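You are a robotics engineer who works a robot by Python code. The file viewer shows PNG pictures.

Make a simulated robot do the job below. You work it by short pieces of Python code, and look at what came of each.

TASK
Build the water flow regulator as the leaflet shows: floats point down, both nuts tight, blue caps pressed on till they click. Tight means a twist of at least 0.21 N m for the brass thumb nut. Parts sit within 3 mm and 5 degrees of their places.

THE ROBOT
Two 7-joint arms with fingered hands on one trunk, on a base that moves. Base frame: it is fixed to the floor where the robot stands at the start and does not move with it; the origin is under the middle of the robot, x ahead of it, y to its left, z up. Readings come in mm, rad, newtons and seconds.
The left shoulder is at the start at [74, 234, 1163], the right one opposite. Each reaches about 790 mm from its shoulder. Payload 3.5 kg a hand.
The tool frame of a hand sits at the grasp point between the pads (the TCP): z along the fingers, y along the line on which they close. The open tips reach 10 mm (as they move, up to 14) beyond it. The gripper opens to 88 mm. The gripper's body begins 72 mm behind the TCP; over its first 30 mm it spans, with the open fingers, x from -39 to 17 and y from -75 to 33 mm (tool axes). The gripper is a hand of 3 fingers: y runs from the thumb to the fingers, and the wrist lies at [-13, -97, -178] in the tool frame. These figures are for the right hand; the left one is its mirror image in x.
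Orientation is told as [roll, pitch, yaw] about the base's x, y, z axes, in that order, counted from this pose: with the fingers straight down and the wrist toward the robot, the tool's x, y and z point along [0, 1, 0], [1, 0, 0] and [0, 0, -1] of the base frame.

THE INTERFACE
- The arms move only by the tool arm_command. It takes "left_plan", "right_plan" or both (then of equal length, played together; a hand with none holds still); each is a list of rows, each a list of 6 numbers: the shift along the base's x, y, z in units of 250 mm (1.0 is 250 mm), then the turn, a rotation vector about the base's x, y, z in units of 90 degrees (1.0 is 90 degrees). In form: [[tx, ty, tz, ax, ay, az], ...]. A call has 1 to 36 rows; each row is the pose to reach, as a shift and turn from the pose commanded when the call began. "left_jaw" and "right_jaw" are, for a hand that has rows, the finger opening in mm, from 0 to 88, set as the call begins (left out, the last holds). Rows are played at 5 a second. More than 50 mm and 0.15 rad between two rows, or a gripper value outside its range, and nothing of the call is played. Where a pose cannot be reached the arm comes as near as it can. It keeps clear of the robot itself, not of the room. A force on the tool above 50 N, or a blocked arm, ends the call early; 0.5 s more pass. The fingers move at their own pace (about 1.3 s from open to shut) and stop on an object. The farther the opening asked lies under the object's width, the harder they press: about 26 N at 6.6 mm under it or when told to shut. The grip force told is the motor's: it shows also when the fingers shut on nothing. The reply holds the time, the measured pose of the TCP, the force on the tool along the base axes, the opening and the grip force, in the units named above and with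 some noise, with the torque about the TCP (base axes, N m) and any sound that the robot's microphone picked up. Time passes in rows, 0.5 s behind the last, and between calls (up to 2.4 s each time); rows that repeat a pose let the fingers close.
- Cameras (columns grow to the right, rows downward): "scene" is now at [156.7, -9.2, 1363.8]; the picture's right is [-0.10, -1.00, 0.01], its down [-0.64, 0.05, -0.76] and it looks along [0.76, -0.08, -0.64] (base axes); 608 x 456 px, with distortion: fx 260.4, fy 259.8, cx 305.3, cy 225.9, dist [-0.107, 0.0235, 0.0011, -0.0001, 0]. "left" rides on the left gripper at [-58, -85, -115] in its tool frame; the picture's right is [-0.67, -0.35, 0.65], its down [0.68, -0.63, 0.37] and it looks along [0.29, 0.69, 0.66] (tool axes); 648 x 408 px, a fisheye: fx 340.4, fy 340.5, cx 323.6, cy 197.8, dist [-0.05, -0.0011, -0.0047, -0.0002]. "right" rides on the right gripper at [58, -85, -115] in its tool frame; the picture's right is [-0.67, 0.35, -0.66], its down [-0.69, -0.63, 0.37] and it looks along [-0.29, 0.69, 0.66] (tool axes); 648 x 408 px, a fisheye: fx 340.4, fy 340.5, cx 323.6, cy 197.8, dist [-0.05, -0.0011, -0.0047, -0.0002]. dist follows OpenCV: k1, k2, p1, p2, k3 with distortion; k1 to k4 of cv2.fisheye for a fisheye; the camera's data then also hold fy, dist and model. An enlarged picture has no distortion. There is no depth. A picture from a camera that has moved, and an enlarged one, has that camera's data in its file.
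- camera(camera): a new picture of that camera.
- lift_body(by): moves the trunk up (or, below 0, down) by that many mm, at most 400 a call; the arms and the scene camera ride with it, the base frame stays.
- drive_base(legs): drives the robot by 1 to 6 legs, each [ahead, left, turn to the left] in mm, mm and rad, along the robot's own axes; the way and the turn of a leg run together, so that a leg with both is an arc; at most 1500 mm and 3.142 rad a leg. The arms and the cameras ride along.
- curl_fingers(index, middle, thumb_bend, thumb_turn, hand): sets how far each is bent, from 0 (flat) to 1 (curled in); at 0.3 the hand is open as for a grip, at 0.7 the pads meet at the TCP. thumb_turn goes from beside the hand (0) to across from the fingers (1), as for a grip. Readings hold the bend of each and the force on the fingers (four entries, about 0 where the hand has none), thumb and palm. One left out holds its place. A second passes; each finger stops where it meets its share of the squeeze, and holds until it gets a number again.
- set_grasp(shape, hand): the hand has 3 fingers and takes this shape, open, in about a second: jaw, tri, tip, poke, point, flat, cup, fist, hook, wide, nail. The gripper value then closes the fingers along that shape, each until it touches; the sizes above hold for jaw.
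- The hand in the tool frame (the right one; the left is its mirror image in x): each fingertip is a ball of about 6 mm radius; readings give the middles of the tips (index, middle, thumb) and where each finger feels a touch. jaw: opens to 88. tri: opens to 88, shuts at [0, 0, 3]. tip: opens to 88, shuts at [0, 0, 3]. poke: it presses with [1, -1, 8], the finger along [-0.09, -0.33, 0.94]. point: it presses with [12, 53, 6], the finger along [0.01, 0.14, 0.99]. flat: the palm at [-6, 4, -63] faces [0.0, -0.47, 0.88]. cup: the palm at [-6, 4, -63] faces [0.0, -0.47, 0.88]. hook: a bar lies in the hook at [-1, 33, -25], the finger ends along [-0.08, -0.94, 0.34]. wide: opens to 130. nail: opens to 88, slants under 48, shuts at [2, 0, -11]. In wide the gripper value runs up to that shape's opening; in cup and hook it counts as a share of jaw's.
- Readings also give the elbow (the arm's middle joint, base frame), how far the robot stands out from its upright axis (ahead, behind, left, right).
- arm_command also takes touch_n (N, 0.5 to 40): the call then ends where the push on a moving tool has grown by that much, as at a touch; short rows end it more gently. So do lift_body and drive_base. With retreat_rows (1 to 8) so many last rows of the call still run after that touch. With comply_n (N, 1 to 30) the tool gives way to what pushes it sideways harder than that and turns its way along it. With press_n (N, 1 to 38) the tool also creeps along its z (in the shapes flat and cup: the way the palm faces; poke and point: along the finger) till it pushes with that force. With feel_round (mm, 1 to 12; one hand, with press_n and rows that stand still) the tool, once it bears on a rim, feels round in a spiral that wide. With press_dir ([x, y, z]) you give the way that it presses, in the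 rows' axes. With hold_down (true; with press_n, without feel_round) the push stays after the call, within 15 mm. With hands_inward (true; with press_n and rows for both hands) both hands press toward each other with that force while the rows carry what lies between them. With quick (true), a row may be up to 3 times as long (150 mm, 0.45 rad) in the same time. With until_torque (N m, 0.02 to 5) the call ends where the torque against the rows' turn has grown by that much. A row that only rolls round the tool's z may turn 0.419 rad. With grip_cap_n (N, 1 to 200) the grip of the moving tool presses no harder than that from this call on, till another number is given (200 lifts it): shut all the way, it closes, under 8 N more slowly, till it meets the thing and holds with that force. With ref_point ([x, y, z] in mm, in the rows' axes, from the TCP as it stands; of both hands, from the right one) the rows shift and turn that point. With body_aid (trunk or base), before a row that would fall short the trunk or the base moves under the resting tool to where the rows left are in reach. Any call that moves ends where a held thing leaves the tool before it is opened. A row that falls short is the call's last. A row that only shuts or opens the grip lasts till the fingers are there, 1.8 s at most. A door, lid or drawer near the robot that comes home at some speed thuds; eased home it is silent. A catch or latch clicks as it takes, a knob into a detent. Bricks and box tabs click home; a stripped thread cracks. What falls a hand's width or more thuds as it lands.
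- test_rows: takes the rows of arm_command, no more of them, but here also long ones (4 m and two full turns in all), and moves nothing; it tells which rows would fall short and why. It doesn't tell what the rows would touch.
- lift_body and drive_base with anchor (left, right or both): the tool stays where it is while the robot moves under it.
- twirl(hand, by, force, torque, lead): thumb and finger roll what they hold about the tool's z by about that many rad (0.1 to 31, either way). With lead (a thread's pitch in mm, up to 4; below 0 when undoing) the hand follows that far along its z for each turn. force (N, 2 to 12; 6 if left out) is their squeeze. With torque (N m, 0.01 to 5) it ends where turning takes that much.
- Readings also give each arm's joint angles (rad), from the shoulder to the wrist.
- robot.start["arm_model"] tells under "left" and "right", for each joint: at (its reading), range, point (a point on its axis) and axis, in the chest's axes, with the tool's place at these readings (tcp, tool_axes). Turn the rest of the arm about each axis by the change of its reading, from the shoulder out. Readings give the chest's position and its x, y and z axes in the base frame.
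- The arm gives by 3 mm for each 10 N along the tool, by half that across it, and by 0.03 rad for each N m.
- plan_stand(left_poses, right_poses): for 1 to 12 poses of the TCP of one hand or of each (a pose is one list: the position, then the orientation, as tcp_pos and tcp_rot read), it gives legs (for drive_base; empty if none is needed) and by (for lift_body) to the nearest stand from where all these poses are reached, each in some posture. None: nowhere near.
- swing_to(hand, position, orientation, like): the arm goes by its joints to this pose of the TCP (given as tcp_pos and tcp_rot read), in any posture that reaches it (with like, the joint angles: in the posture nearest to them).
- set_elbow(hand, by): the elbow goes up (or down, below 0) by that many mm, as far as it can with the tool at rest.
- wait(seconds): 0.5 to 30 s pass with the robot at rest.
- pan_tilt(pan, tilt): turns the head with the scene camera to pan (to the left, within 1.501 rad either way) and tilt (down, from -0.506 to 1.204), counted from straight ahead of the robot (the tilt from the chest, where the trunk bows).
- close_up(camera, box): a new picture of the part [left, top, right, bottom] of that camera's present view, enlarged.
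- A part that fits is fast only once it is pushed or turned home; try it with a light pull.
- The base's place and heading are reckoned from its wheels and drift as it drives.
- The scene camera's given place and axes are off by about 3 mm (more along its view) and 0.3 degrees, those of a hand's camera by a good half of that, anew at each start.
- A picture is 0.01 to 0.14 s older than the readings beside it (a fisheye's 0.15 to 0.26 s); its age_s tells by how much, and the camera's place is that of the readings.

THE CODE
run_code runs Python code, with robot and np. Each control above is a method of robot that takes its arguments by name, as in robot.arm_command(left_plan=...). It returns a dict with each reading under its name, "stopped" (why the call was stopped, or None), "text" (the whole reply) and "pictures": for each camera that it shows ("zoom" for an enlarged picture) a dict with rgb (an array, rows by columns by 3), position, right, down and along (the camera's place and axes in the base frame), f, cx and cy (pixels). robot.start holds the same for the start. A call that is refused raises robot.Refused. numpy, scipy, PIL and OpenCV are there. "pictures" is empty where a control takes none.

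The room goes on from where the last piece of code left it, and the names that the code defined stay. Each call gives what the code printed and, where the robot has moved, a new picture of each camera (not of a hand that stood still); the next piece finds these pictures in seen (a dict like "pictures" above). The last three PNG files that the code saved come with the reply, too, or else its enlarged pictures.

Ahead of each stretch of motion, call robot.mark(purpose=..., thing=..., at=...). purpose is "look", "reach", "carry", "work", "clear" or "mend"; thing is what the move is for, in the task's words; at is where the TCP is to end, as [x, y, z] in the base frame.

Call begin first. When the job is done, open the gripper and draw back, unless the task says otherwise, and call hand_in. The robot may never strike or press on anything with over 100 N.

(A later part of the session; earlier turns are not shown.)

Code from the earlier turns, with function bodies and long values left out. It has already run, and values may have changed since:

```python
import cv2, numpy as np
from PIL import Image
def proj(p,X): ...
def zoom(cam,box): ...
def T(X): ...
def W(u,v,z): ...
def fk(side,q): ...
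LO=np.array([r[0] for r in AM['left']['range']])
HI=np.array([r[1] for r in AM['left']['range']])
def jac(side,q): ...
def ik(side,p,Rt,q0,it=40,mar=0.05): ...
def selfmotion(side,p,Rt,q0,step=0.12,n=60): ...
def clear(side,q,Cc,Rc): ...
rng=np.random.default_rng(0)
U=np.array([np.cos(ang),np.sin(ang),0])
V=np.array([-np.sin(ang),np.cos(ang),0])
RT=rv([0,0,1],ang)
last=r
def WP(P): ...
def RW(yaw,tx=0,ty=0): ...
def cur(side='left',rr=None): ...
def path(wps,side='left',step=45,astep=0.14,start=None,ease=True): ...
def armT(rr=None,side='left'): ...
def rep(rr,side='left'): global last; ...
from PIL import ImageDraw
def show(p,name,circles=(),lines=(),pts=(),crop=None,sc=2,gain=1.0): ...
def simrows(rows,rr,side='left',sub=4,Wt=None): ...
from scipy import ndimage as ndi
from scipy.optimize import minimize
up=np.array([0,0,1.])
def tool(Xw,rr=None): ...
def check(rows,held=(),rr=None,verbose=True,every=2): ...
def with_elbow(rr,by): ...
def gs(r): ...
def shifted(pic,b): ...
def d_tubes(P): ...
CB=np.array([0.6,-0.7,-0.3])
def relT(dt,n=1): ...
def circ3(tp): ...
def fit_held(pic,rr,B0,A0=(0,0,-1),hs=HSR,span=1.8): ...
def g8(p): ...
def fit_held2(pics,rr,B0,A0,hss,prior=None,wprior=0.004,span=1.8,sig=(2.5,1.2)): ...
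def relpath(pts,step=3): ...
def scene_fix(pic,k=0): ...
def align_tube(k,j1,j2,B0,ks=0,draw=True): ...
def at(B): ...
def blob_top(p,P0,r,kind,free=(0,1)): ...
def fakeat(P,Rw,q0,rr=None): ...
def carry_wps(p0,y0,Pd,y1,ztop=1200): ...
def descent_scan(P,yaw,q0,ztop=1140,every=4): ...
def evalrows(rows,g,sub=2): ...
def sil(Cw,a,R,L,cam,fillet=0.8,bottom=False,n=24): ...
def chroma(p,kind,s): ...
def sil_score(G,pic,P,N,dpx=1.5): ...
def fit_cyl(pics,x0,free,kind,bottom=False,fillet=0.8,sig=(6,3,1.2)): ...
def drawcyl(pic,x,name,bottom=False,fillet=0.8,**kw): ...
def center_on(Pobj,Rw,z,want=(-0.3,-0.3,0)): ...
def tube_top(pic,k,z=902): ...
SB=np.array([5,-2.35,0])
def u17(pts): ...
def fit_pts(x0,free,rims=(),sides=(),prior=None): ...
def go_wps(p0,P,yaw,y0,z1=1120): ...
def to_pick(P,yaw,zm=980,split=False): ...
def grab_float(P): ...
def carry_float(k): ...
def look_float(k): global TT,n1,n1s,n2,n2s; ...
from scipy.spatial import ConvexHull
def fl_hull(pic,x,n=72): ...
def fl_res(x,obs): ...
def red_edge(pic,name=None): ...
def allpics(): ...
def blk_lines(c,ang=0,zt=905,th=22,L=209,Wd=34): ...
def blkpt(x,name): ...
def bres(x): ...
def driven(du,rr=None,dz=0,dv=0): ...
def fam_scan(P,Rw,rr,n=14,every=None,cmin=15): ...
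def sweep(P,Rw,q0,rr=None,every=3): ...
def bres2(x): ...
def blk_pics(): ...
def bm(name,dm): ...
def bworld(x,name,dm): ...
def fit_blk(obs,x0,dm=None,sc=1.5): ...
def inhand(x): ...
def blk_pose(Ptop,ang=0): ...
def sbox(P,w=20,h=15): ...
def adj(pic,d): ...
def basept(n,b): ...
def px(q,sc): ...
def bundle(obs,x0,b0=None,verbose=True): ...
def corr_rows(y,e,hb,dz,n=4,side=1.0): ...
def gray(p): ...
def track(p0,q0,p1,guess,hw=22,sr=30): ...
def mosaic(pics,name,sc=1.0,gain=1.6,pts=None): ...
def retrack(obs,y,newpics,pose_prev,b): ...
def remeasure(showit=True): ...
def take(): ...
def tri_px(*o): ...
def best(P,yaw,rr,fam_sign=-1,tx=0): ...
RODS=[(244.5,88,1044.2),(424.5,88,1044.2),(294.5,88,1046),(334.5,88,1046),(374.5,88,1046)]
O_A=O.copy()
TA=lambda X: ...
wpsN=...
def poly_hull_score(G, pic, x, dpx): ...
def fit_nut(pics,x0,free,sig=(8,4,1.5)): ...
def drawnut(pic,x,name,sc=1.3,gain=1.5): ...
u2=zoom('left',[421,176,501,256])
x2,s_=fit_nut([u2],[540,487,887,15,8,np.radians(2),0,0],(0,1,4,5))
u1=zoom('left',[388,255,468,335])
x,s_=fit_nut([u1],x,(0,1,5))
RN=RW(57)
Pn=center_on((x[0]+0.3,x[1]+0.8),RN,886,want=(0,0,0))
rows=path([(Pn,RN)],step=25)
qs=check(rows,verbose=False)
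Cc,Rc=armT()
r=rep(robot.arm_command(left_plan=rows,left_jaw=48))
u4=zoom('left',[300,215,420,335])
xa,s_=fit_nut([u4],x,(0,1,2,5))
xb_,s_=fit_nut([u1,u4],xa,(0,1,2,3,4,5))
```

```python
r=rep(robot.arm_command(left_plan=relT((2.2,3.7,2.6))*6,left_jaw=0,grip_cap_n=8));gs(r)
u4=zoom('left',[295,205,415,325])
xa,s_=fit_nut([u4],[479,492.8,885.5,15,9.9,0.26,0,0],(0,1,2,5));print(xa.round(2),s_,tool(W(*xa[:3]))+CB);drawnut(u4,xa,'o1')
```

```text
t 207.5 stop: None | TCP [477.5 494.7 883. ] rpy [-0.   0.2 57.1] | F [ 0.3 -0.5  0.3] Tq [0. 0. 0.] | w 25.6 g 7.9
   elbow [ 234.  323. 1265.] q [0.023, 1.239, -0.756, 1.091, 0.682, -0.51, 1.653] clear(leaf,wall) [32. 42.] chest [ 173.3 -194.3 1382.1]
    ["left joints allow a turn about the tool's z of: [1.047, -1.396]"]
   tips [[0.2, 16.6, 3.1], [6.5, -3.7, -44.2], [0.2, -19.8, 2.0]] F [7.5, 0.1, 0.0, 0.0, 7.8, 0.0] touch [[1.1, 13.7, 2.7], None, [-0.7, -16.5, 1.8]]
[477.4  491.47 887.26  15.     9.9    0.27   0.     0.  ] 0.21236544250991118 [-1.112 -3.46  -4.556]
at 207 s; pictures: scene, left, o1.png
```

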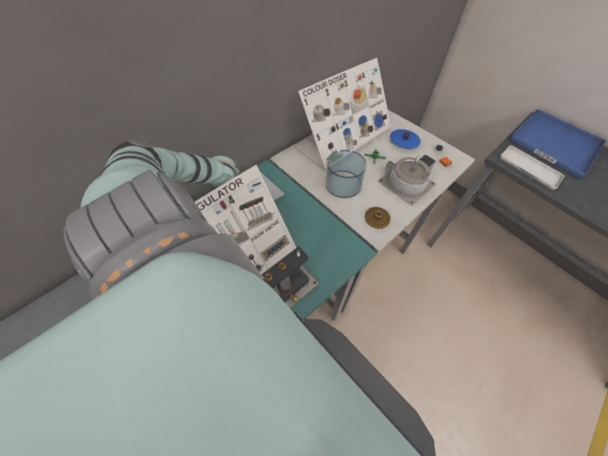

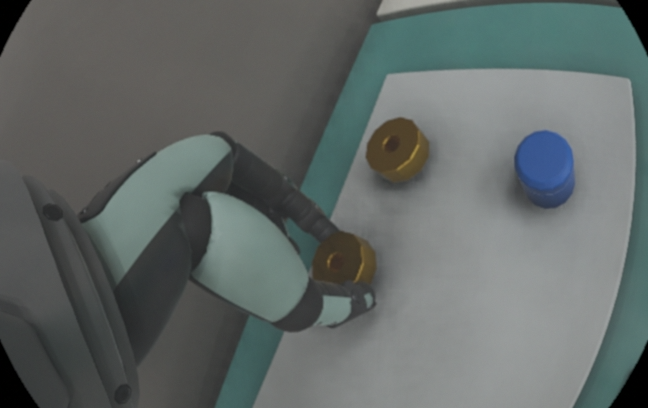

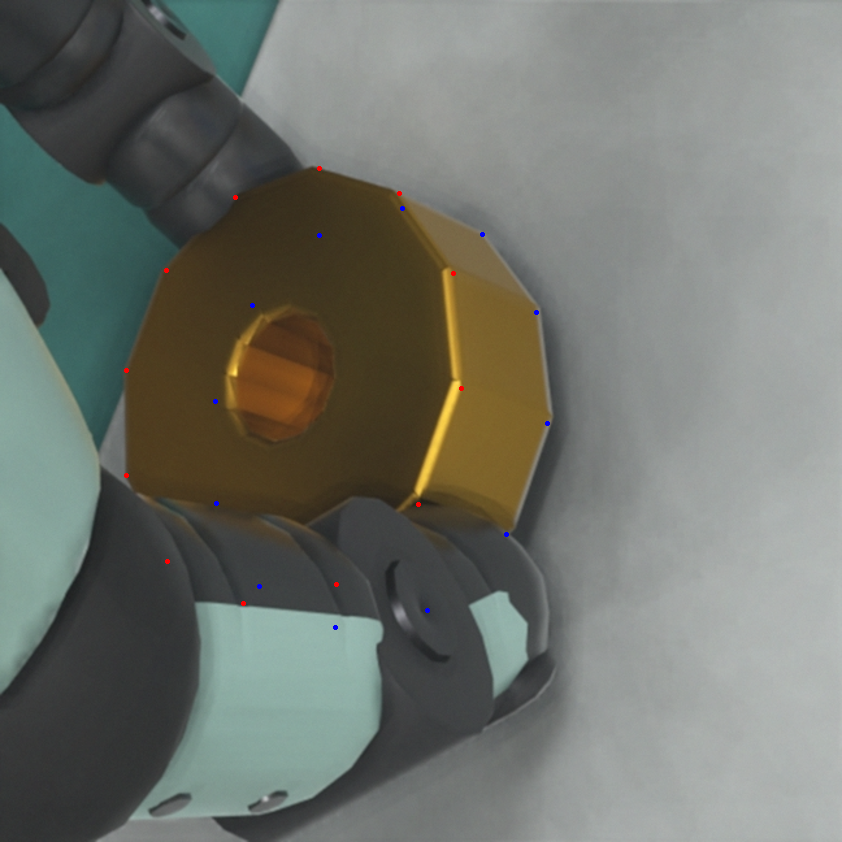

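```python
uc3=zoom('left',[495,118,595,218]);un2=zoom('left',[352,105,442,195])
heldN=[((0,0,4),17)]
robot.mark(purpose='carry',thing='brass thumb nut onto the right rod',at=list(W(424.5,88,1052)))
p0=T(cur()[0]);rows=path([(p0+[0,0,140],None)],step=40);check(rows,heldN,verbose=False)
r=rep(robot.arm_command(left_plan=rows));gs(r)
RP=RW(-78)
wps=[((p0[0]+4,p0[1]-12,1110),RW(50)),((495,410,1172),RW(25)),((498,300,1182),RW(-15)),((480,190,1165),RW(-58)),((438,105,1110),RW(-76)),((425,86.5,1070),RP)]
rows=path(wps);rows+=[rows[-1]];qs=check(rows,heldN,every=3);print(robot.test_rows(left_plan=rows)['text'][:300])
```

```text
rows 5 worst leaf,wall,rod/held,limit [ 42.11  41.76 137.92   0.86]
t 209.0 stop: None | TCP [ 477.8  494.7 1023.5] rpy [ 0.   0.1 57.1] | F [ 0.1  1.2 -0.8] Tq [ 0.041 -0.01   0.02 ] | w 24.8 g 7.5
   elbow [ 217.  348. 1402.] q [-0.15, 1.696, -0.656, 1.529, 0.934, -0.602, 1.768] clear(leaf,wall) [53. 41.] chest [ 173.3 -194.4 1382.1]
    ["left joints allow a turn about the tool's z of: [0.349, -1.571]"]
   tips [[0.2, 16.6, 3.1], [7.6, -1.7, -49.4], [0.0, -20.1, 3.0]] F [6.9, 0.0, 0.0, 0.0, 7.2, 0.1] touch [[0.3, 14.7, 3.3], None, [-0.9, -16.5, 2.2]]
0 [ 477.  494. 1047.] elb [ 218.  346. 1423.] [-0.17  1.77 -0.65  1.57  0.97 -0.57  1.76] leaf,wall,rod,held [ 64.  41. 283. 161.] lim 0.79
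3 [ 487.  452. 1152.] elb [ 240.  300. 1544.] [-0.2   2.22 -0.76  1.8   0.98 -0.16  1.63] leaf,wall,rod,held [125.  89. 284. 122.] lim 0.34
6 [ 494.  385. 1178.] elb [ 232.  281. 1572.] [-0.06  2.33 -0.86  1.95  0.78  0.08  1.44] leaf,wall,rod,held [101. 154. 283.  70.] lim 0.24
9 [ 496.  322. 1183.] elb [ 232.  273. 1581.] [-0.05  2.37 -0.83  2.04  0.57  0.28  1.26] leaf,wall,rod,held [ 85. 184. 283.  39.] lim 0.2
12 [ 494.  264. 1182.] elb [ 241.  272. 1581.] [-0.12  2.37 -0.71  2.07  0.33  0.47  1.12] leaf,wall,rod,held [ 83. 207. 241.  46.] lim 0.2
15 [ 482.  207. 1171.] elb [ 255.  276. 1573.] [-0.24  2.34 -0.52  2.12  0.09  0.59  1.01] leaf,wall,rod,held [ 95. 239. 189.  84.] lim 0.23
18 [ 443.  117. 1124.] elb [ 291.  287. 1542.] [-0.65  2.29 -0.07  2.27 -0.07  0.42  0.98] leaf,wall,rod,held [138. 232. 104.  60.] lim 0.24
21 [ 426.   90. 1082.] elb [ 317.  294. 1507.] [-1.09  2.29  0.28  2.27 -0.03  0.26  0.93] leaf,wall,rod,held [132. 225.  63.  11.] lim 0.06
rows 22 worst leaf,wall,rod/held,limit [63.73 41.49 10.66  0.06]
every row is in reach
left fingertips at the last pose, as now bent (base frame): [[1391.0, -420.0, 1068.0], [1404.0, -404.0, 1120.0], [1403.0, -385.0, 1068.0]]
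at 209 s; pictures: scene, left, 382_zoom.png, 383_zoom.png
```

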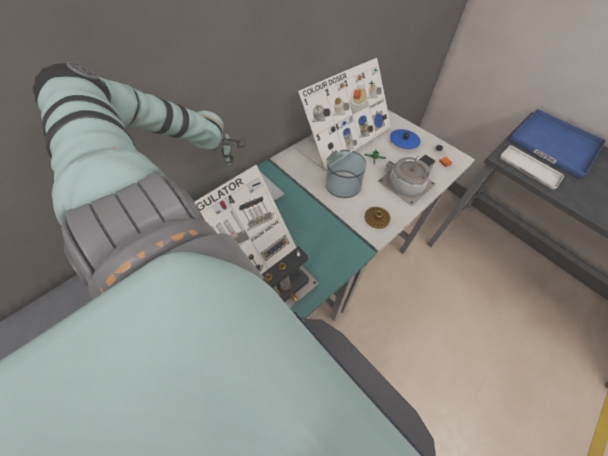

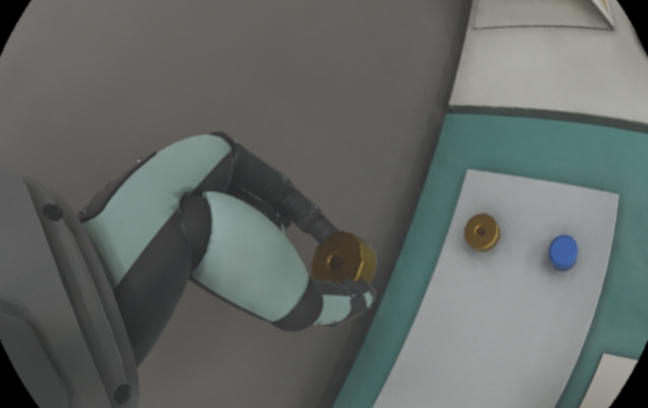

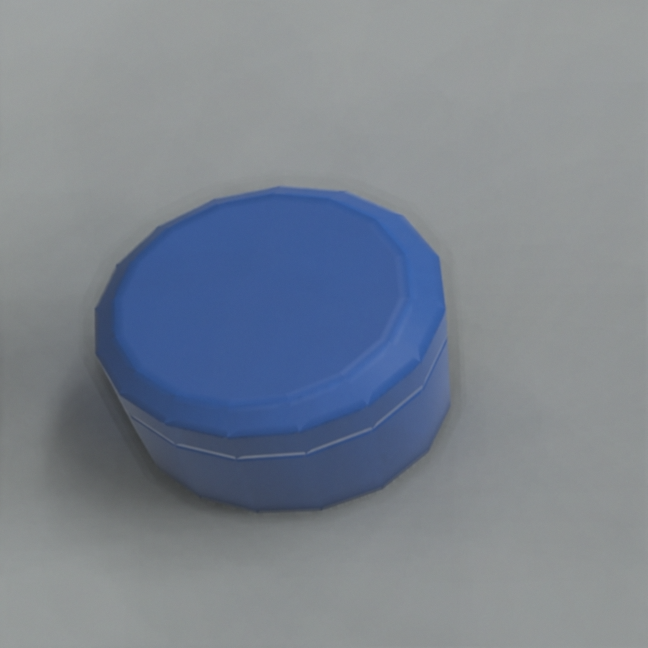

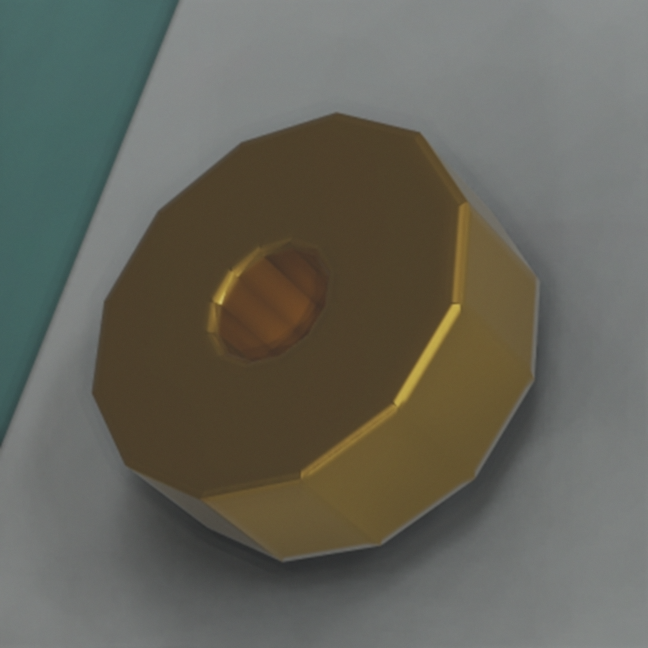

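```python
r=rep(robot.arm_command(left_plan=rows));gs(r)
def sbox(P,w=20,h=15):
    pic=robot.camera(camera='scene')['pictures']['scene']
    c=np.atleast_2d(proj(shifted(pic,SB),WP(P)))[0];return [round(c[0]-w),round(c[1]-h),round(c[0]+w),round(c[1]+h)]
v1=zoom('left',[290,200,450,360]);show(v1,'o1',sc=1.8,gain=1.4)
v2=shifted(zoom('scene',sbox((424.5,88,1048),18,14)),SB);show(v2,'o2',sc=2,gain=1.4)
```

```text
t 213.9 stop: None | TCP [ 424.5   84.7 1072.4] rpy [  0.1   0.  -77.8] | F [ 0.2  1.  -0.6] Tq [ 0.005 -0.009 -0.01 ] | w 25.4 g 3.7
   elbow [ 327.  287. 1502.] q [-1.155, 2.313, 0.311, 2.274, 0.168, 0.216, 0.738] clear(leaf,wall) [129. 228.] chest [ 172.  -195.  1382.2]
    ["left joints allow a turn about the tool's z of: [0.524, 0.0]"]
   tips [[0.1, 17.9, 2.2], [6.7, -1.6, -48.2], [1.5, -20.0, 1.6]] F [3.2, 0.1, 0.1, 0.0, 3.2, 0.0] touch [[0.9, 13.5, 2.7], None, [-0.6, -15.1, 2.3]]
at 214 s; pictures: scene, left, o1.png, o2.png
```

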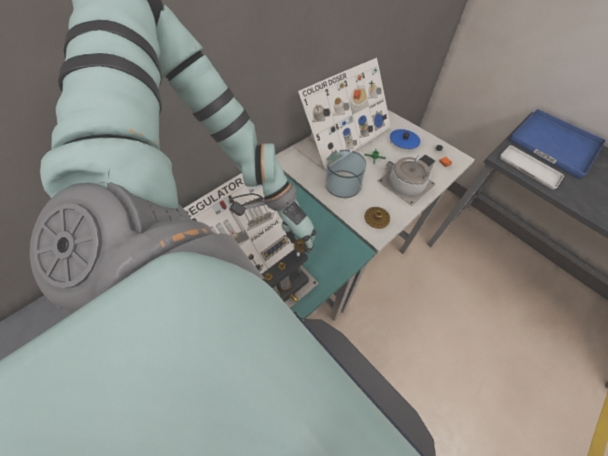

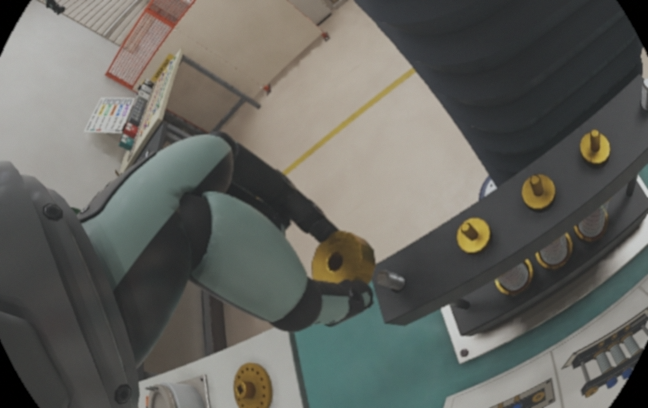

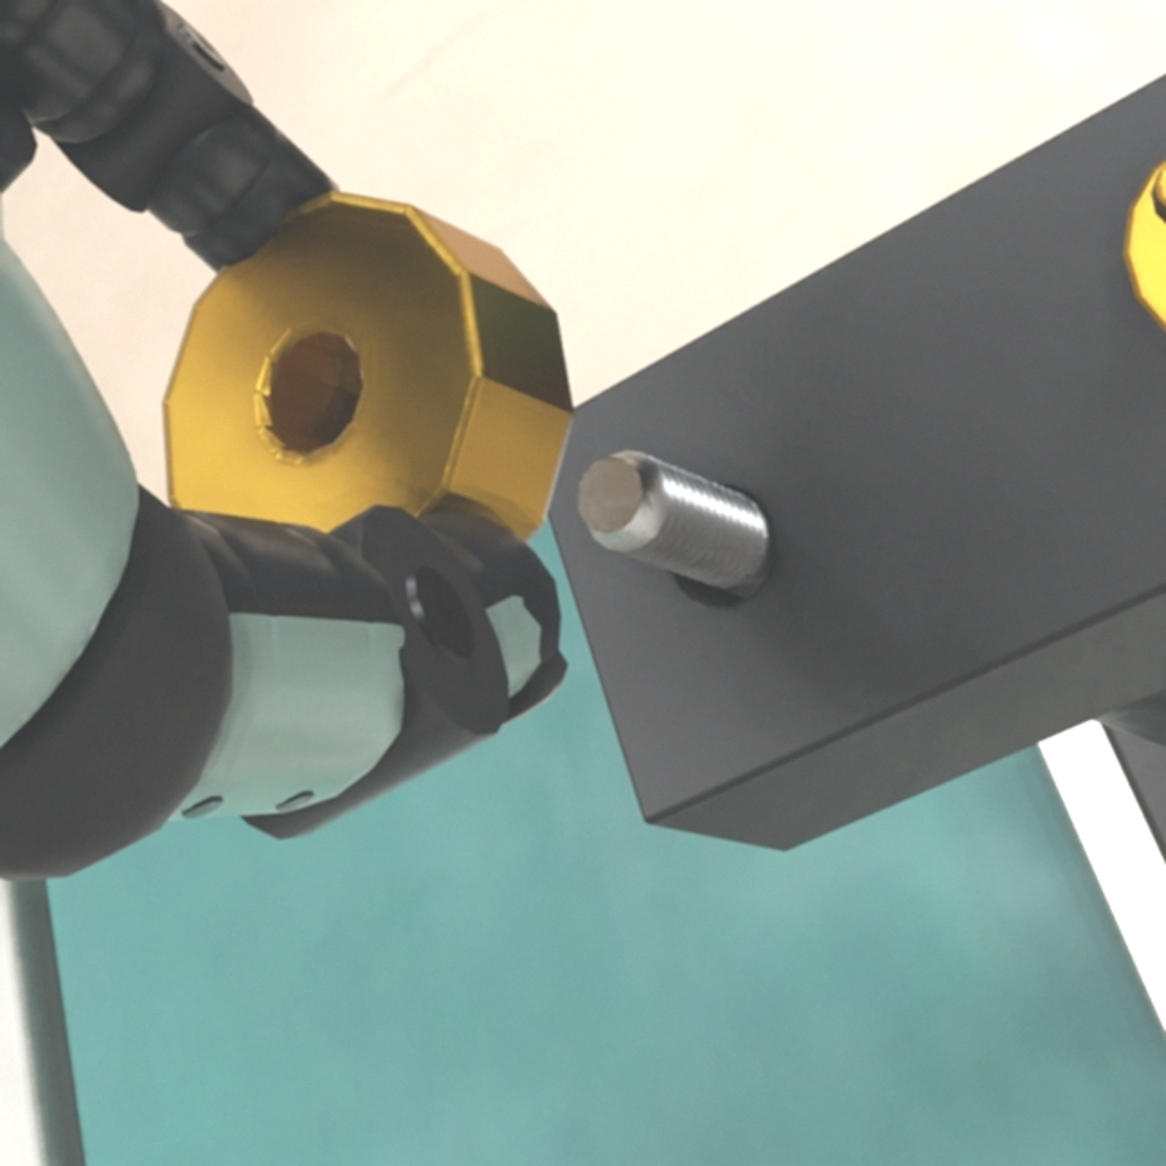

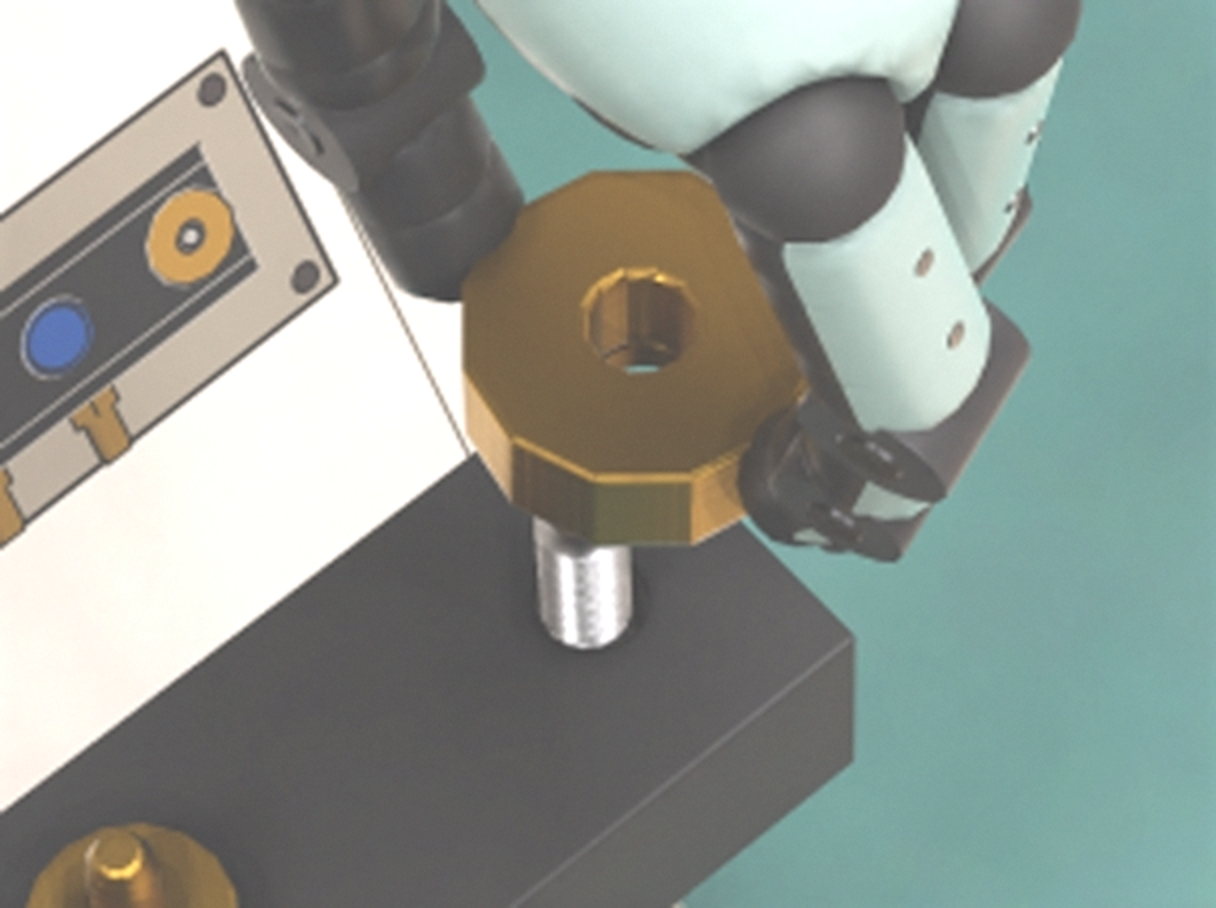

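```python
Cc,Rc=armT();q=np.array(last['left_joint angles']);p,Rm,pts,_=fk('left',q)
sm=selfmotion('left',p,Rm,np.clip(q,LO+0.06,HI-0.06),step=0.12,n=90)
for qq in sm[::4]: print(qq.round(2),(Cc+Rc@fk('left',qq)[2][3]).round(0),np.round(clear('left',qq,Cc,Rc)),np.minimum(qq-LO,HI-qq).min().round(2))
```

```text
[-1.09  2.31  0.31  2.27  0.17  0.22  0.74] [ 322.  288. 1509.] [141. 231.] 0.06
at 214 s; pictures: none, as the robot has not moved
```

```python
q1=ik('left',p,Rm,np.clip(q,LO+0.1,HI-0.1)+[0.15,0,-0.15,0,0,0,0],100)
sm=selfmotion('left',p,Rm,q1,step=0.12,n=90)
for qq in sm[::3]: print(qq.round(2),(Cc+Rc@fk('left',qq)[2][3]).round(0),np.round(clear('left',qq,Cc,Rc)),np.minimum(qq-LO,HI-qq).min().round(2))
```

```text
Traceback (most recent call last):
  File "code179", line 2, in <module>
    sm=selfmotion('left',p,Rm,q1,step=0.12,n=90)
  File "code8", line 21, in selfmotion
    q=q0.copy();prev=None
      ^^^^^^^
AttributeError: 'NoneType' object has no attribute 'copy'
at 214 s; pictures: none, as the robot has not moved
```

```python
def allfam(P,Rw,rr=None,n=25,k=7):
    Cc,Rc=armT(rr);p=Rc.T@(np.array(P,float)-Cc);Rt=Rc.T@RT.T@Rw;fam=[]
    for i in range(n):
        q=ik('left',p,Rt,rng.uniform(LO+.1,HI-.1),80)
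        if q is None or any(np.abs(np.array(f)-q).max(1).min()<0.15 for f in fam):continue
        fam.append(selfmotion('left',p,Rt,q,step=0.1,n=90))
    for f in fam:
        f.sort(key=lambda q:q[2]);print(' fam',len(f))
        for q in f[::max(1,len(f)//k)]: print('   ',q.round(2),(Cc+Rc@fk('left',q)[2][3]).round(0),np.round(clear('left',q,Cc,Rc)),np.minimum(q-LO,HI-q).min().round(2))
allfam((424.5,86,1050),RW(-78))
print(robot.start['arm_model']['left'] if False else '', LO,HI)
```

```text
fam 11
    [ 1.4  -0.32  2.28  2.3   0.21 -2.8  -2.01] [ 478.  -90. 1292.] [112. 347.] 0.06
    [ 1.41 -0.31  2.29  2.3   0.15 -2.75 -2.07] [ 481.  -88. 1296.] [112. 347.] 0.09
    [ 1.43 -0.3   2.31  2.3   0.09 -2.7  -2.12] [ 483.  -86. 1301.] [112. 347.] 0.1
    [ 1.45 -0.29  2.33  2.3   0.04 -2.64 -2.18] [ 486.  -84. 1306.] [112. 347.] 0.12
    [ 1.46 -0.27  2.36  2.3  -0.02 -2.59 -2.24] [ 489.  -82. 1311.] [112. 347.] 0.13
    [ 1.48 -0.25  2.38  2.3  -0.08 -2.54 -2.29] [ 492.  -79. 1317.] [112. 347.] 0.15
    [ 1.5  -0.23  2.4   2.3  -0.13 -2.49 -2.34] [ 495.  -76. 1323.] [112. 347.] 0.16
    [ 1.52 -0.21  2.43  2.3  -0.19 -2.44 -2.4 ] [ 499.  -73. 1329.] [112. 347.] 0.14
    [ 1.54 -0.19  2.45  2.3  -0.24 -2.38 -2.45] [ 502.  -69. 1336.] [112. 347.] 0.11
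    [ 1.56 -0.16  2.48  2.29 -0.29 -2.33 -2.5 ] [ 505.  -64. 1343.] [112. 347.] 0.09
    [ 1.58 -0.14  2.51  2.29 -0.34 -2.28 -2.55] [ 508.  -60. 1351.] [112. 347.] 0.06
 fam 60
    [ 1.58  1.59 -2.5   2.29  2.5  -0.16 -1.59] [ 327.  319. 1464.] [112. 200.] 0.07
    [ 1.28  1.67 -2.14  2.31  2.08 -0.27 -1.14] [ 301.  331. 1445.] [112. 188.] 0.21
    [ 0.79  1.71 -1.58  2.32  1.95 -0.41 -0.95] [ 275.  340. 1423.] [112. 179.] 0.2
    [ 0.29  1.67 -0.99  2.31  1.91 -0.55 -0.84] [ 250.  346. 1396.] [112. 173.] 0.21
    [-0.15  1.49 -0.44  2.28  1.87 -0.83 -0.7 ] [ 210.  346. 1344.] [112. 173.] 0.23
    [-0.32  1.09 -0.07  2.27  1.86 -1.36 -0.55] [ 160.  311. 1244.] [ 61. 208.] 0.24
    [-0.3   0.65  0.15  2.27  1.94 -1.95 -0.38] [ 144.  229. 1150.] [ 20. 290.] 0.24
    [-0.22  0.3   0.33  2.28  2.15 -2.56 -0.12] [ 163.  142. 1099.] [ 71. 347.] 0.23
 fam 58
    [ 1.58  1.58 -2.51  2.29 -0.7   0.16  1.45] [ 328.  319. 1465.] [112. 200.] 0.06
    [ 1.31  1.67 -2.17  2.31 -1.18  0.26  1.85] [ 302.  330. 1446.] [112. 189.] 0.21
    [ 0.82  1.71 -1.61  2.32 -1.39  0.4   1.98] [ 276.  340. 1424.] [112. 179.] 0.2
    [ 0.31  1.67 -1.02  2.31 -1.51  0.55  2.02] [ 252.  345. 1398.] [112. 174.] 0.21
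    [-0.13  1.51 -0.47  2.28 -1.69  0.81  2.  ] [ 213.  346. 1349.] [112. 173.] 0.23
    [-0.31  1.15 -0.11  2.27 -2.    1.28  1.86] [ 165.  319. 1258.] [ 76. 200.] 0.24
    [-0.32  0.77  0.09  2.27 -2.35  1.78  1.6 ] [ 144.  255. 1173.] [ 10. 264.] 0.24
    [-0.26  0.45  0.24  2.28 -2.75  2.26  1.25] [ 151.  182. 1118.] [ 45. 337.] 0.11
 fam 8
    [ 1.41 -0.31  2.29  2.3   0.91  2.75 -1.31] [ 481.  -88. 1296.] [112. 347.] 0.09
    [ 1.43 -0.3   2.32  2.3   0.95  2.68 -1.26] [ 484.  -86. 1302.] [112. 347.] 0.11
    [ 1.46 -0.27  2.35  2.3   1.    2.61 -1.22] [ 488.  -83. 1309.] [112. 347.] 0.13
    [ 1.48 -0.25  2.38  2.3   1.03  2.54 -1.18] [ 492.  -79. 1317.] [112. 347.] 0.15
    [ 1.51 -0.22  2.41  2.3   1.07  2.47 -1.14] [ 497.  -75. 1325.] [112. 347.] 0.15
    [ 1.54 -0.2   2.45  2.3   1.1   2.4  -1.11] [ 501.  -70. 1334.] [112. 347.] 0.12
    [ 1.56 -0.16  2.48  2.29  1.13  2.33 -1.08] [ 505.  -64. 1344.] [112. 347.] 0.08
    [ 1.59 -0.13  2.52  2.29  1.16  2.25 -1.05] [ 509.  -58. 1354.] [112. 347.] 0.05
 [-1.152 -0.401 -2.566  0.035 -2.862 -2.862 -3.002] [2.967 2.566 2.566 2.513 2.862 2.862 3.002]
at 214 s; pictures: none, as the robot has not moved
```

```python
print(robot.test_rows(left_plan=relpath([(-2,2,-10),(-2,2,-35)],step=8))['text'][:600])
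def sm_range(q,p,Rm):
    out=[q]
    for sg in (1,-1):
        qq=q.copy();prev=None
        for k in range(150):
            J=jac('left',qq)[3];J[:3]/=300;nv=np.linalg.svd(J)[2][-1]
            nv=nv*sg if prev is None else (nv if nv@prev>0 else -nv);prev=nv
            qn=qq+nv*0.08
            if (qn<LO+0.0).any() or (qn>HI-0.0).any():break
            qn=ik('left',p,Rm,qn,10,mar=0.0)
            if qn is None:break
            qq=qn;out=out+[qq] if sg>0 else [qq]+out
    return out
Cc,Rc=armT();qn_=np.array(last['left_joint angles']);P0=T(cur()[0])
for d,yaw in (((0,0,25),-78),((0,0,50),-78),((0,0,80),-78),((10,30,50),-78),((20,60,70),-70),((0,0,30),-100)):
    qq=qn_.copy();ok=True
    for t in np.linspace(0.1,1,10):
        pp=Rc.T@(P0+np.array(d)*t-Cc);Rt=Rc.T@RT.T@RW(-78+(yaw+78)*t);q2=ik('left',pp,Rt,qq,40,mar=0.0)
        if q2 is None: ok=False;break
        qq=q2
    print(d,yaw,ok,qq.round(2))
    if ok:
        sm=sm_range(qq,pp,Rt)
        for s in sm[::max(1,len(sm)//8)]+[sm[-1]]: print('     ',s.round(2),(Cc+Rc@fk('left',s)[2][3]).round(0))
```

```text
left hand would fall short: row 4, 5, 6 (row 4: joint 1, 2 at its end (1 is at the shoulder); short by 5.0 mm and 0.0 rad; another posture of the arm reaches the last pose; with body_aid the robot looks for a place from which the rows are in reach)
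left fingertips at the last pose, as now bent (base frame): [[1390.0, -418.0, 1033.0], [1403.0, -402.0, 1084.0], [1403.0, -383.0, 1034.0]]
(0, 0, 25) -78 True [-0.94  2.34  0.15  2.32  0.15  0.27  0.79]
      [-0.9   2.56  0.01  2.32  0.84  0.43  0.08] [ 359.  238. 1551.]
      [-0.91  2.49  0.05  2.32  0.69  0.36  0.24] [ 346.  253. 1544.]
      [-0.91  2.43  0.08  2.32  0.53  0.32  0.4 ] [ 336.  264. 1539.]
      [-0.92  2.39  0.11  2.32  0.37  0.29  0.57] [ 328.  272. 1533.]
      [-0.93  2.35  0.14  2.32  0.2   0.27  0.73] [ 321.  280. 1528.]
      [-0.95  2.31  0.17  2.32  0.03  0.27  0.89] [ 315.  286. 1523.]
      [-0.97  2.28  0.21  2.31 -0.14  0.27  1.06] [ 308.  292. 1518.]
      [-0.99  2.24  0.25  2.31 -0.31  0.27  1.21] [ 302.  297. 1512.]
      [-1.03  2.21  0.3   2.31 -0.48  0.29  1.36] [ 295.  303. 1506.]
      [-1.08  2.17  0.37  2.31 -0.64  0.31  1.5 ] [ 288.  309. 1498.]
      [-1.14  2.14  0.44  2.3  -0.75  0.33  1.59] [ 283.  312. 1493.]
(0, 0, 50) -78 True [-0.72  2.36 -0.01  2.37  0.13  0.33  0.82]
      [-0.74  2.54 -0.08  2.36  0.67  0.44  0.27] [ 339.  237. 1571.]
      [-0.72  2.46 -0.05  2.37  0.46  0.37  0.49] [ 324.  254. 1562.]
      [-0.72  2.39 -0.02  2.37  0.24  0.34  0.71] [ 313.  267. 1554.]
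      [-0.72  2.33  0.    2.37  0.02  0.32  0.93] [ 303.  278. 1546.]
      [-0.72  2.28  0.03  2.37 -0.21  0.32  1.14] [ 293.  288. 1537.]
      [-0.73  2.22  0.07  2.36 -0.44  0.34  1.35] [ 283.  298. 1527.]
      [-0.76  2.15  0.13  2.36 -0.67  0.38  1.55] [ 272.  308. 1514.]
      [-0.84  2.08  0.24  2.36 -0.88  0.43  1.72] [ 260.  317. 1499.]
      [-1.01  2.02  0.43  2.35 -1.02  0.49  1.81] [ 251.  324. 1487.]
      [-1.11  2.    0.54  2.34 -1.06  0.51  1.83] [ 248.  326. 1483.]
(0, 0, 80) -78 True [-0.48  2.41 -0.17  2.41  0.13  0.41  0.84]
      [-0.54  2.56 -0.2   2.41  0.5   0.48  0.46] [ 315.  229. 1595.]
      [-0.48  2.4  -0.17  2.41  0.07  0.41  0.9 ] [ 289.  262. 1575.]
      [-0.42  2.26 -0.16  2.42 -0.38  0.41  1.32] [ 268.  288. 1552.]
      [-0.28  2.09 -0.22  2.43 -0.83  0.51  1.7 ] [ 244.  313. 1518.]
      [ 0.11  1.99 -0.57  2.45 -1.06  0.61  1.85] [ 230.  327. 1493.]
      [ 0.55  1.97 -1.02  2.47 -1.14  0.63  1.89] [ 227.  330. 1486.]
      [ 1.    1.96 -1.48  2.48 -1.21  0.65  1.9 ] [ 225.  332. 1482.]
      [ 1.44  1.96 -1.94  2.48 -1.27  0.67  1.91] [ 223.  333. 1479.]
      [ 1.88  1.98 -2.39  2.46 -1.32  0.7   1.92] [ 220.  334. 1474.]
      [ 2.05  1.99 -2.56  2.45 -1.35  0.72  1.93] [ 217.  334. 1471.]
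(10, 30, 50) -78 True [-0.68  2.35 -0.09  2.28  0.07  0.45  0.78]
      [-0.73  2.55 -0.15  2.27  0.54  0.56  0.3 ] [ 338.  236. 1572.]
      [-0.7   2.45 -0.12  2.27  0.34  0.49  0.51] [ 320.  256. 1563.]
      [-0.68  2.37 -0.09  2.28  0.12  0.46  0.73] [ 305.  272. 1553.]
      [-0.67  2.29 -0.07  2.28 -0.1   0.45  0.94] [ 291.  285. 1543.]
      [-0.65  2.22 -0.04  2.28 -0.33  0.46  1.15] [ 278.  298. 1530.]
      [-0.65  2.13 -0.01  2.28 -0.56  0.49  1.34] [ 264.  310. 1516.]
      [-0.66  2.04  0.06  2.28 -0.79  0.55  1.52] [ 248.  321. 1497.]
      [-0.8   1.97  0.23  2.27 -0.94  0.61  1.62] [ 237.  328. 1482.]
      [-1.02  1.95  0.46  2.25 -0.98  0.62  1.64] [ 234.  330. 1478.]
      [-1.13  1.95  0.57  2.25 -0.99  0.63  1.65] [ 233.  330. 1477.]
(20, 60, 70) -70 True [-0.45  2.35 -0.32  2.26  0.11  0.52  0.8 ]
      [-0.58  2.54 -0.32  2.25  0.51  0.63  0.38] [ 317.  236. 1587.]
      [-0.47  2.37 -0.32  2.25  0.16  0.53  0.75] [ 283.  270. 1569.]
      [-0.33  2.23 -0.36  2.26 -0.22  0.51  1.1 ] [ 257.  294. 1548.]
      [-0.1   2.12 -0.53  2.28 -0.57  0.55  1.4 ] [ 234.  312. 1524.]
      [ 0.26  2.05 -0.85  2.3  -0.78  0.6   1.55] [ 221.  322. 1507.]
      [ 0.65  2.03 -1.22  2.31 -0.9   0.64  1.62] [ 214.  327. 1496.]
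      [ 1.04  2.02 -1.61  2.31 -1.    0.67  1.66] [ 208.  330. 1488.]
      [ 1.43  2.03 -1.99  2.31 -1.09  0.7   1.7 ] [ 203.  332. 1480.]
      [ 1.83  2.06 -2.37  2.29 -1.2   0.76  1.74] [ 195.  333. 1467.]
      [ 2.    2.09 -2.52  2.28 -1.25  0.8   1.76] [ 190.  334. 1458.]
(0, 0, 30) -100 True [-0.96  2.49  0.19  2.21 -0.06  0.56  0.63]
      [-0.94  2.56  0.14  2.21  0.1   0.57  0.47] [ 364.  237. 1546.]
      [-0.94  2.54  0.15  2.21  0.05  0.57  0.53] [ 360.  242. 1544.]
      [-0.95  2.51  0.17  2.21 -0.01  0.56  0.58] [ 357.  247. 1542.]
      [-0.96  2.49  0.19  2.21 -0.06  0.56  0.63] [ 353.  251. 1539.]
      [-0.97  2.47  0.21  2.21 -0.12  0.56  0.68] [ 350.  256. 1536.]
      [-0.98  2.45  0.23  2.21 -0.17  0.56  0.73] [ 346.  260. 1533.]
      [-0.99  2.43  0.25  2.21 -0.23  0.56  0.78] [ 343.  265. 1530.]
      [-1.    2.41  0.28  2.21 -0.28  0.56  0.82] [ 339.  269. 1527.]
      [-1.02  2.39  0.3   2.21 -0.33  0.57  0.87] [ 336.  273. 1524.]
      [-1.03  2.36  0.33  2.21 -0.39  0.57  0.92] [ 332.  277. 1521.]
      [-1.05  2.34  0.35  2.2  -0.44  0.58  0.96] [ 329.  281. 1517.]
      [-1.07  2.32  0.38  2.2  -0.49  0.59  1.  ] [ 325.  285. 1514.]
      [-1.09  2.3   0.42  2.2  -0.55  0.6   1.04] [ 322.  288. 1510.]
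      [-1.12  2.28  0.45  2.2  -0.59  0.61  1.08] [ 319.  292. 1507.]
      [-1.15  2.27  0.49  2.2  -0.64  0.62  1.12] [ 315.  295. 1503.]
      [-1.15  2.27  0.49  2.2  -0.64  0.62  1.12] [ 315.  295. 1503.]
at 214 s; pictures: scene
```

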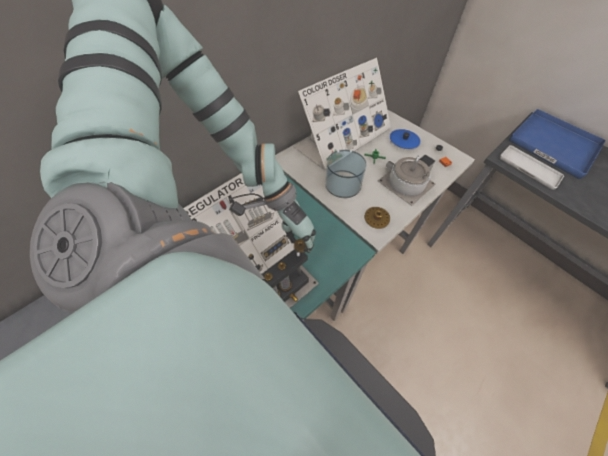

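```python
robot.mark(purpose='mend',thing='arm posture, with the brass thumb nut in hand',at=list(W(444,140,1148)))
P0=T(cur()[0]);rows=path([(P0+[6,18,40],None),(P0+[20,58,76],RW(-72))],step=35)
r=rep(robot.arm_command(left_plan=rows,grip_cap_n=9));gs(r)
Cc,Rc=armT();qn_=np.array(last['left_joint angles']);p,Rm,_,_=fk('left',qn_);sm=sm_range(qn_,p,Rm)
for s in sm[::max(1,len(sm)//8)]+[sm[-1]]: print('     ',s.round(2),(Cc+Rc@fk('left',s)[2][3]).round(0))
```

```text
t 215.2 stop: None | TCP [ 444.8  146.7 1148. ] rpy [ -0.1  -0.5 -71.9] | F [ 0.2  0.7 -0.9] Tq [0.017 0.01  0.01 ] | w 22.0 g 9.0
   elbow [ 283.  269. 1571.] q [-0.405, 2.365, -0.361, 2.258, 0.08, 0.571, 0.773] clear(leaf,wall) [127. 248.] chest [ 172.2 -194.6 1382.2]
    ["left joints allow a turn about the tool's z of: [3.491, -0.524]"]
   tips [[0.6, 16.7, 4.0], [7.0, -1.9, -49.2], [0.1, -18.3, 1.6]] F [7.5, 0.1, 0.0, 0.0, 7.6, 0.0] touch [[1.5, 13.8, 4.3], None, [-1.3, -14.3, 3.6]]
      [-0.55  2.56 -0.35  2.25  0.48  0.68  0.36] [ 316.  232. 1593.]
      [-0.42  2.39 -0.36  2.26  0.13  0.58  0.72] [ 280.  267. 1574.]
      [-0.26  2.24 -0.42  2.27 -0.24  0.56  1.07] [ 252.  293. 1552.]
      [ 0.    2.13 -0.61  2.28 -0.57  0.6   1.35] [ 229.  311. 1527.]
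      [ 0.37  2.06 -0.94  2.3  -0.77  0.65  1.49] [ 216.  321. 1510.]
      [ 0.76  2.04 -1.31  2.31 -0.9   0.69  1.56] [ 209.  326. 1498.]
      [ 1.15  2.04 -1.69  2.31 -1.    0.72  1.61] [ 202.  329. 1488.]
      [ 1.54  2.05 -2.07  2.31 -1.1   0.77  1.65] [ 195.  332. 1477.]
      [ 1.93  2.1  -2.44  2.29 -1.23  0.85  1.7 ] [ 185.  334. 1459.]
      [ 2.05  2.13 -2.53  2.28 -1.28  0.88  1.71] [ 181.  334. 1451.]
at 215 s; pictures: scene, left
```

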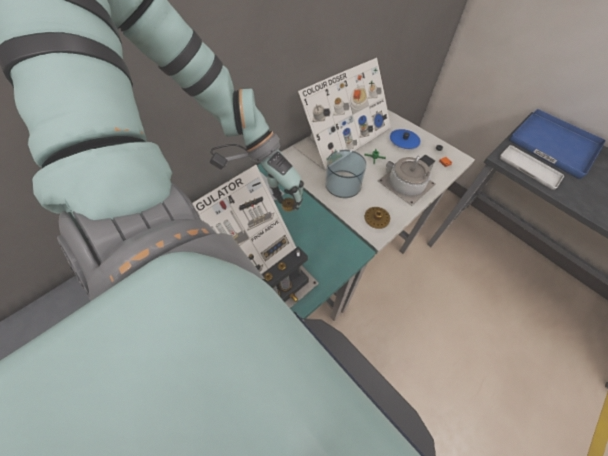

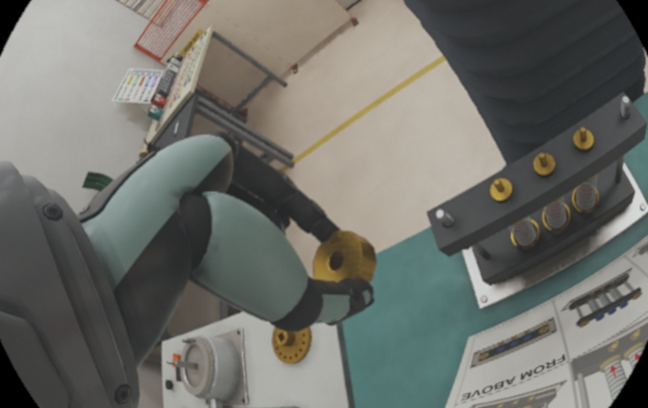

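```python
wpD=[((430,100,1105),RW(-77)),((424,86.5,1068),RW(-78))]
for s in sm:
    ez=(Cc+Rc@fk('left',s)[2][3])[2]
for by in (-45,-62,-75):
    s=min(sm,key=lambda s:abs((Cc+Rc@fk('left',s)[2][3])[2]-1571-by));g=dict(last);g['left_joint angles']=s
    qs=simrows(path(wpD+[((424,86.5,1040),RW(-78))]),g);print(by,s.round(2),'->',qs[-1].round(2),(Cc+Rc@fk('left',qs[-1])[2][3]).round(0))
r=rep(robot.set_elbow(hand='left',by=-68));gs(r)
qs=check(path(wpD+[((424,86.5,1040),RW(-78))]),every=1)
```

```text
-45 [ 0.    2.13 -0.61  2.28 -0.57  0.6   1.35] -> [-0.08  1.53 -0.57  2.28 -1.69  0.74  2.02] [ 220.  347. 1354.]
-62 [ 0.37  2.06 -0.94  2.3  -0.77  0.65  1.49] -> [ 0.26  1.65 -0.99  2.3  -1.55  0.54  2.03] [ 249.  346. 1389.]
-75 [ 0.87  2.04 -1.42  2.31 -0.93  0.7   1.58] -> [ 0.72  1.69 -1.52  2.31 -1.44  0.4   2.01] [ 274.  341. 1415.]
t 216.7 stop: None | TCP [ 443.7  145.4 1146.9] rpy [ -0.1  -0.5 -72.1] | F [ 1.1  0.8 -0.5] Tq [ 0.002 -0.022  0.04 ] | w 22.8 g 8.7
   elbow [ 220.  319. 1509.] q [0.403, 2.063, -0.969, 2.304, -0.78, 0.653, 1.492] clear(leaf,wall) [128. 197.] chest [ 173.6 -194.5 1382.7]
   tips [[0.6, 16.7, 4.0], [7.0, -1.9, -49.2], [0.1, -18.3, 1.6]] F [7.5, 0.0, 0.1, 0.0, 7.5, 0.0] touch [[0.5, 13.8, 4.2], None, [-1.1, -13.7, 1.5]]
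0 [ 438.  127. 1139.] elb [ 224.  327. 1496.] [ 0.37  2.01 -0.93  2.34 -0.9   0.61  1.61] leaf,wall,rod,held [138. 192. 118.  77.] lim 0.17
1 [ 428.   99. 1107.] elb [ 238.  339. 1456.] [ 0.33  1.86 -0.92  2.38 -1.22  0.57  1.87] leaf,wall,rod,held [142. 180.  85.  37.] lim 0.13
2 [ 423.   86. 1066.] elb [ 249.  345. 1413.] [ 0.3   1.72 -0.99  2.35 -1.47  0.54  2.01] leaf,wall,rod,held [123. 174.  49.  -5.] lim 0.17
3 [ 423.   86. 1043.] elb [ 252.  346. 1394.] [ 0.29  1.66 -1.02  2.3  -1.53  0.53  2.03] leaf,wall,rod,held [108. 173.  30. -22.] lim 0.21
rows 4 worst leaf,wall,rod/held,limit [108.01 172.78 -21.73   0.13]
at 217 s; pictures: scene
```

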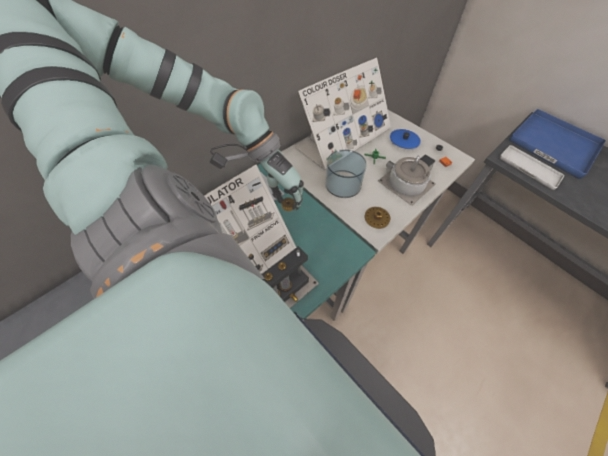

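```python
O=O_A.copy()
robot.mark(purpose='carry',thing='brass thumb nut onto the right rod',at=list(W(424.5,87,1052)))
rows=path([((431,100,1105),RW(-77)),((424.6,87.0,1066),RW(-78))],step=30);rows+=[rows[-1]]
r=rep(robot.arm_command(left_plan=rows));gs(r)
def look_nut(k):
    global v1,v2
    v1=zoom('left',[290,200,450,360]);show(v1,'o1',sc=1.8,gain=1.4)
    v2=shifted(zoom('scene',sbox((RODS[k][0],88,1045),18,14)),SB);show(v2,'o2',sc=2,gain=1.4)
look_nut(1)
```

```text
t 218.3 stop: None | TCP [ 424.5   87.2 1067. ] rpy [ -0.3   0.3 -78. ] | F [ 0.  -0.4 -0.4] Tq [ 0.036 -0.002  0.01 ] | w 25.1 g 3.8
   elbow [ 254.  347. 1419.] q [0.274, 1.735, -0.958, 2.361, -1.477, 0.55, 2.028] clear(leaf,wall) [125. 174.] chest [ 177.7 -194.4 1382.8]
    ["left joints allow a turn about the tool's z of: [3.316, -0.175]"]
   tips [[0.5, 16.3, 3.4], [7.0, -1.9, -49.2], [0.5, -20.3, 1.7]] F [3.9, 0.0, 0.0, 0.0, 3.9, 0.0] touch [[1.0, 12.3, 3.1], None, [-0.6, -14.5, 2.4]]
at 218 s; pictures: scene, left, o1.png, o2.png
```

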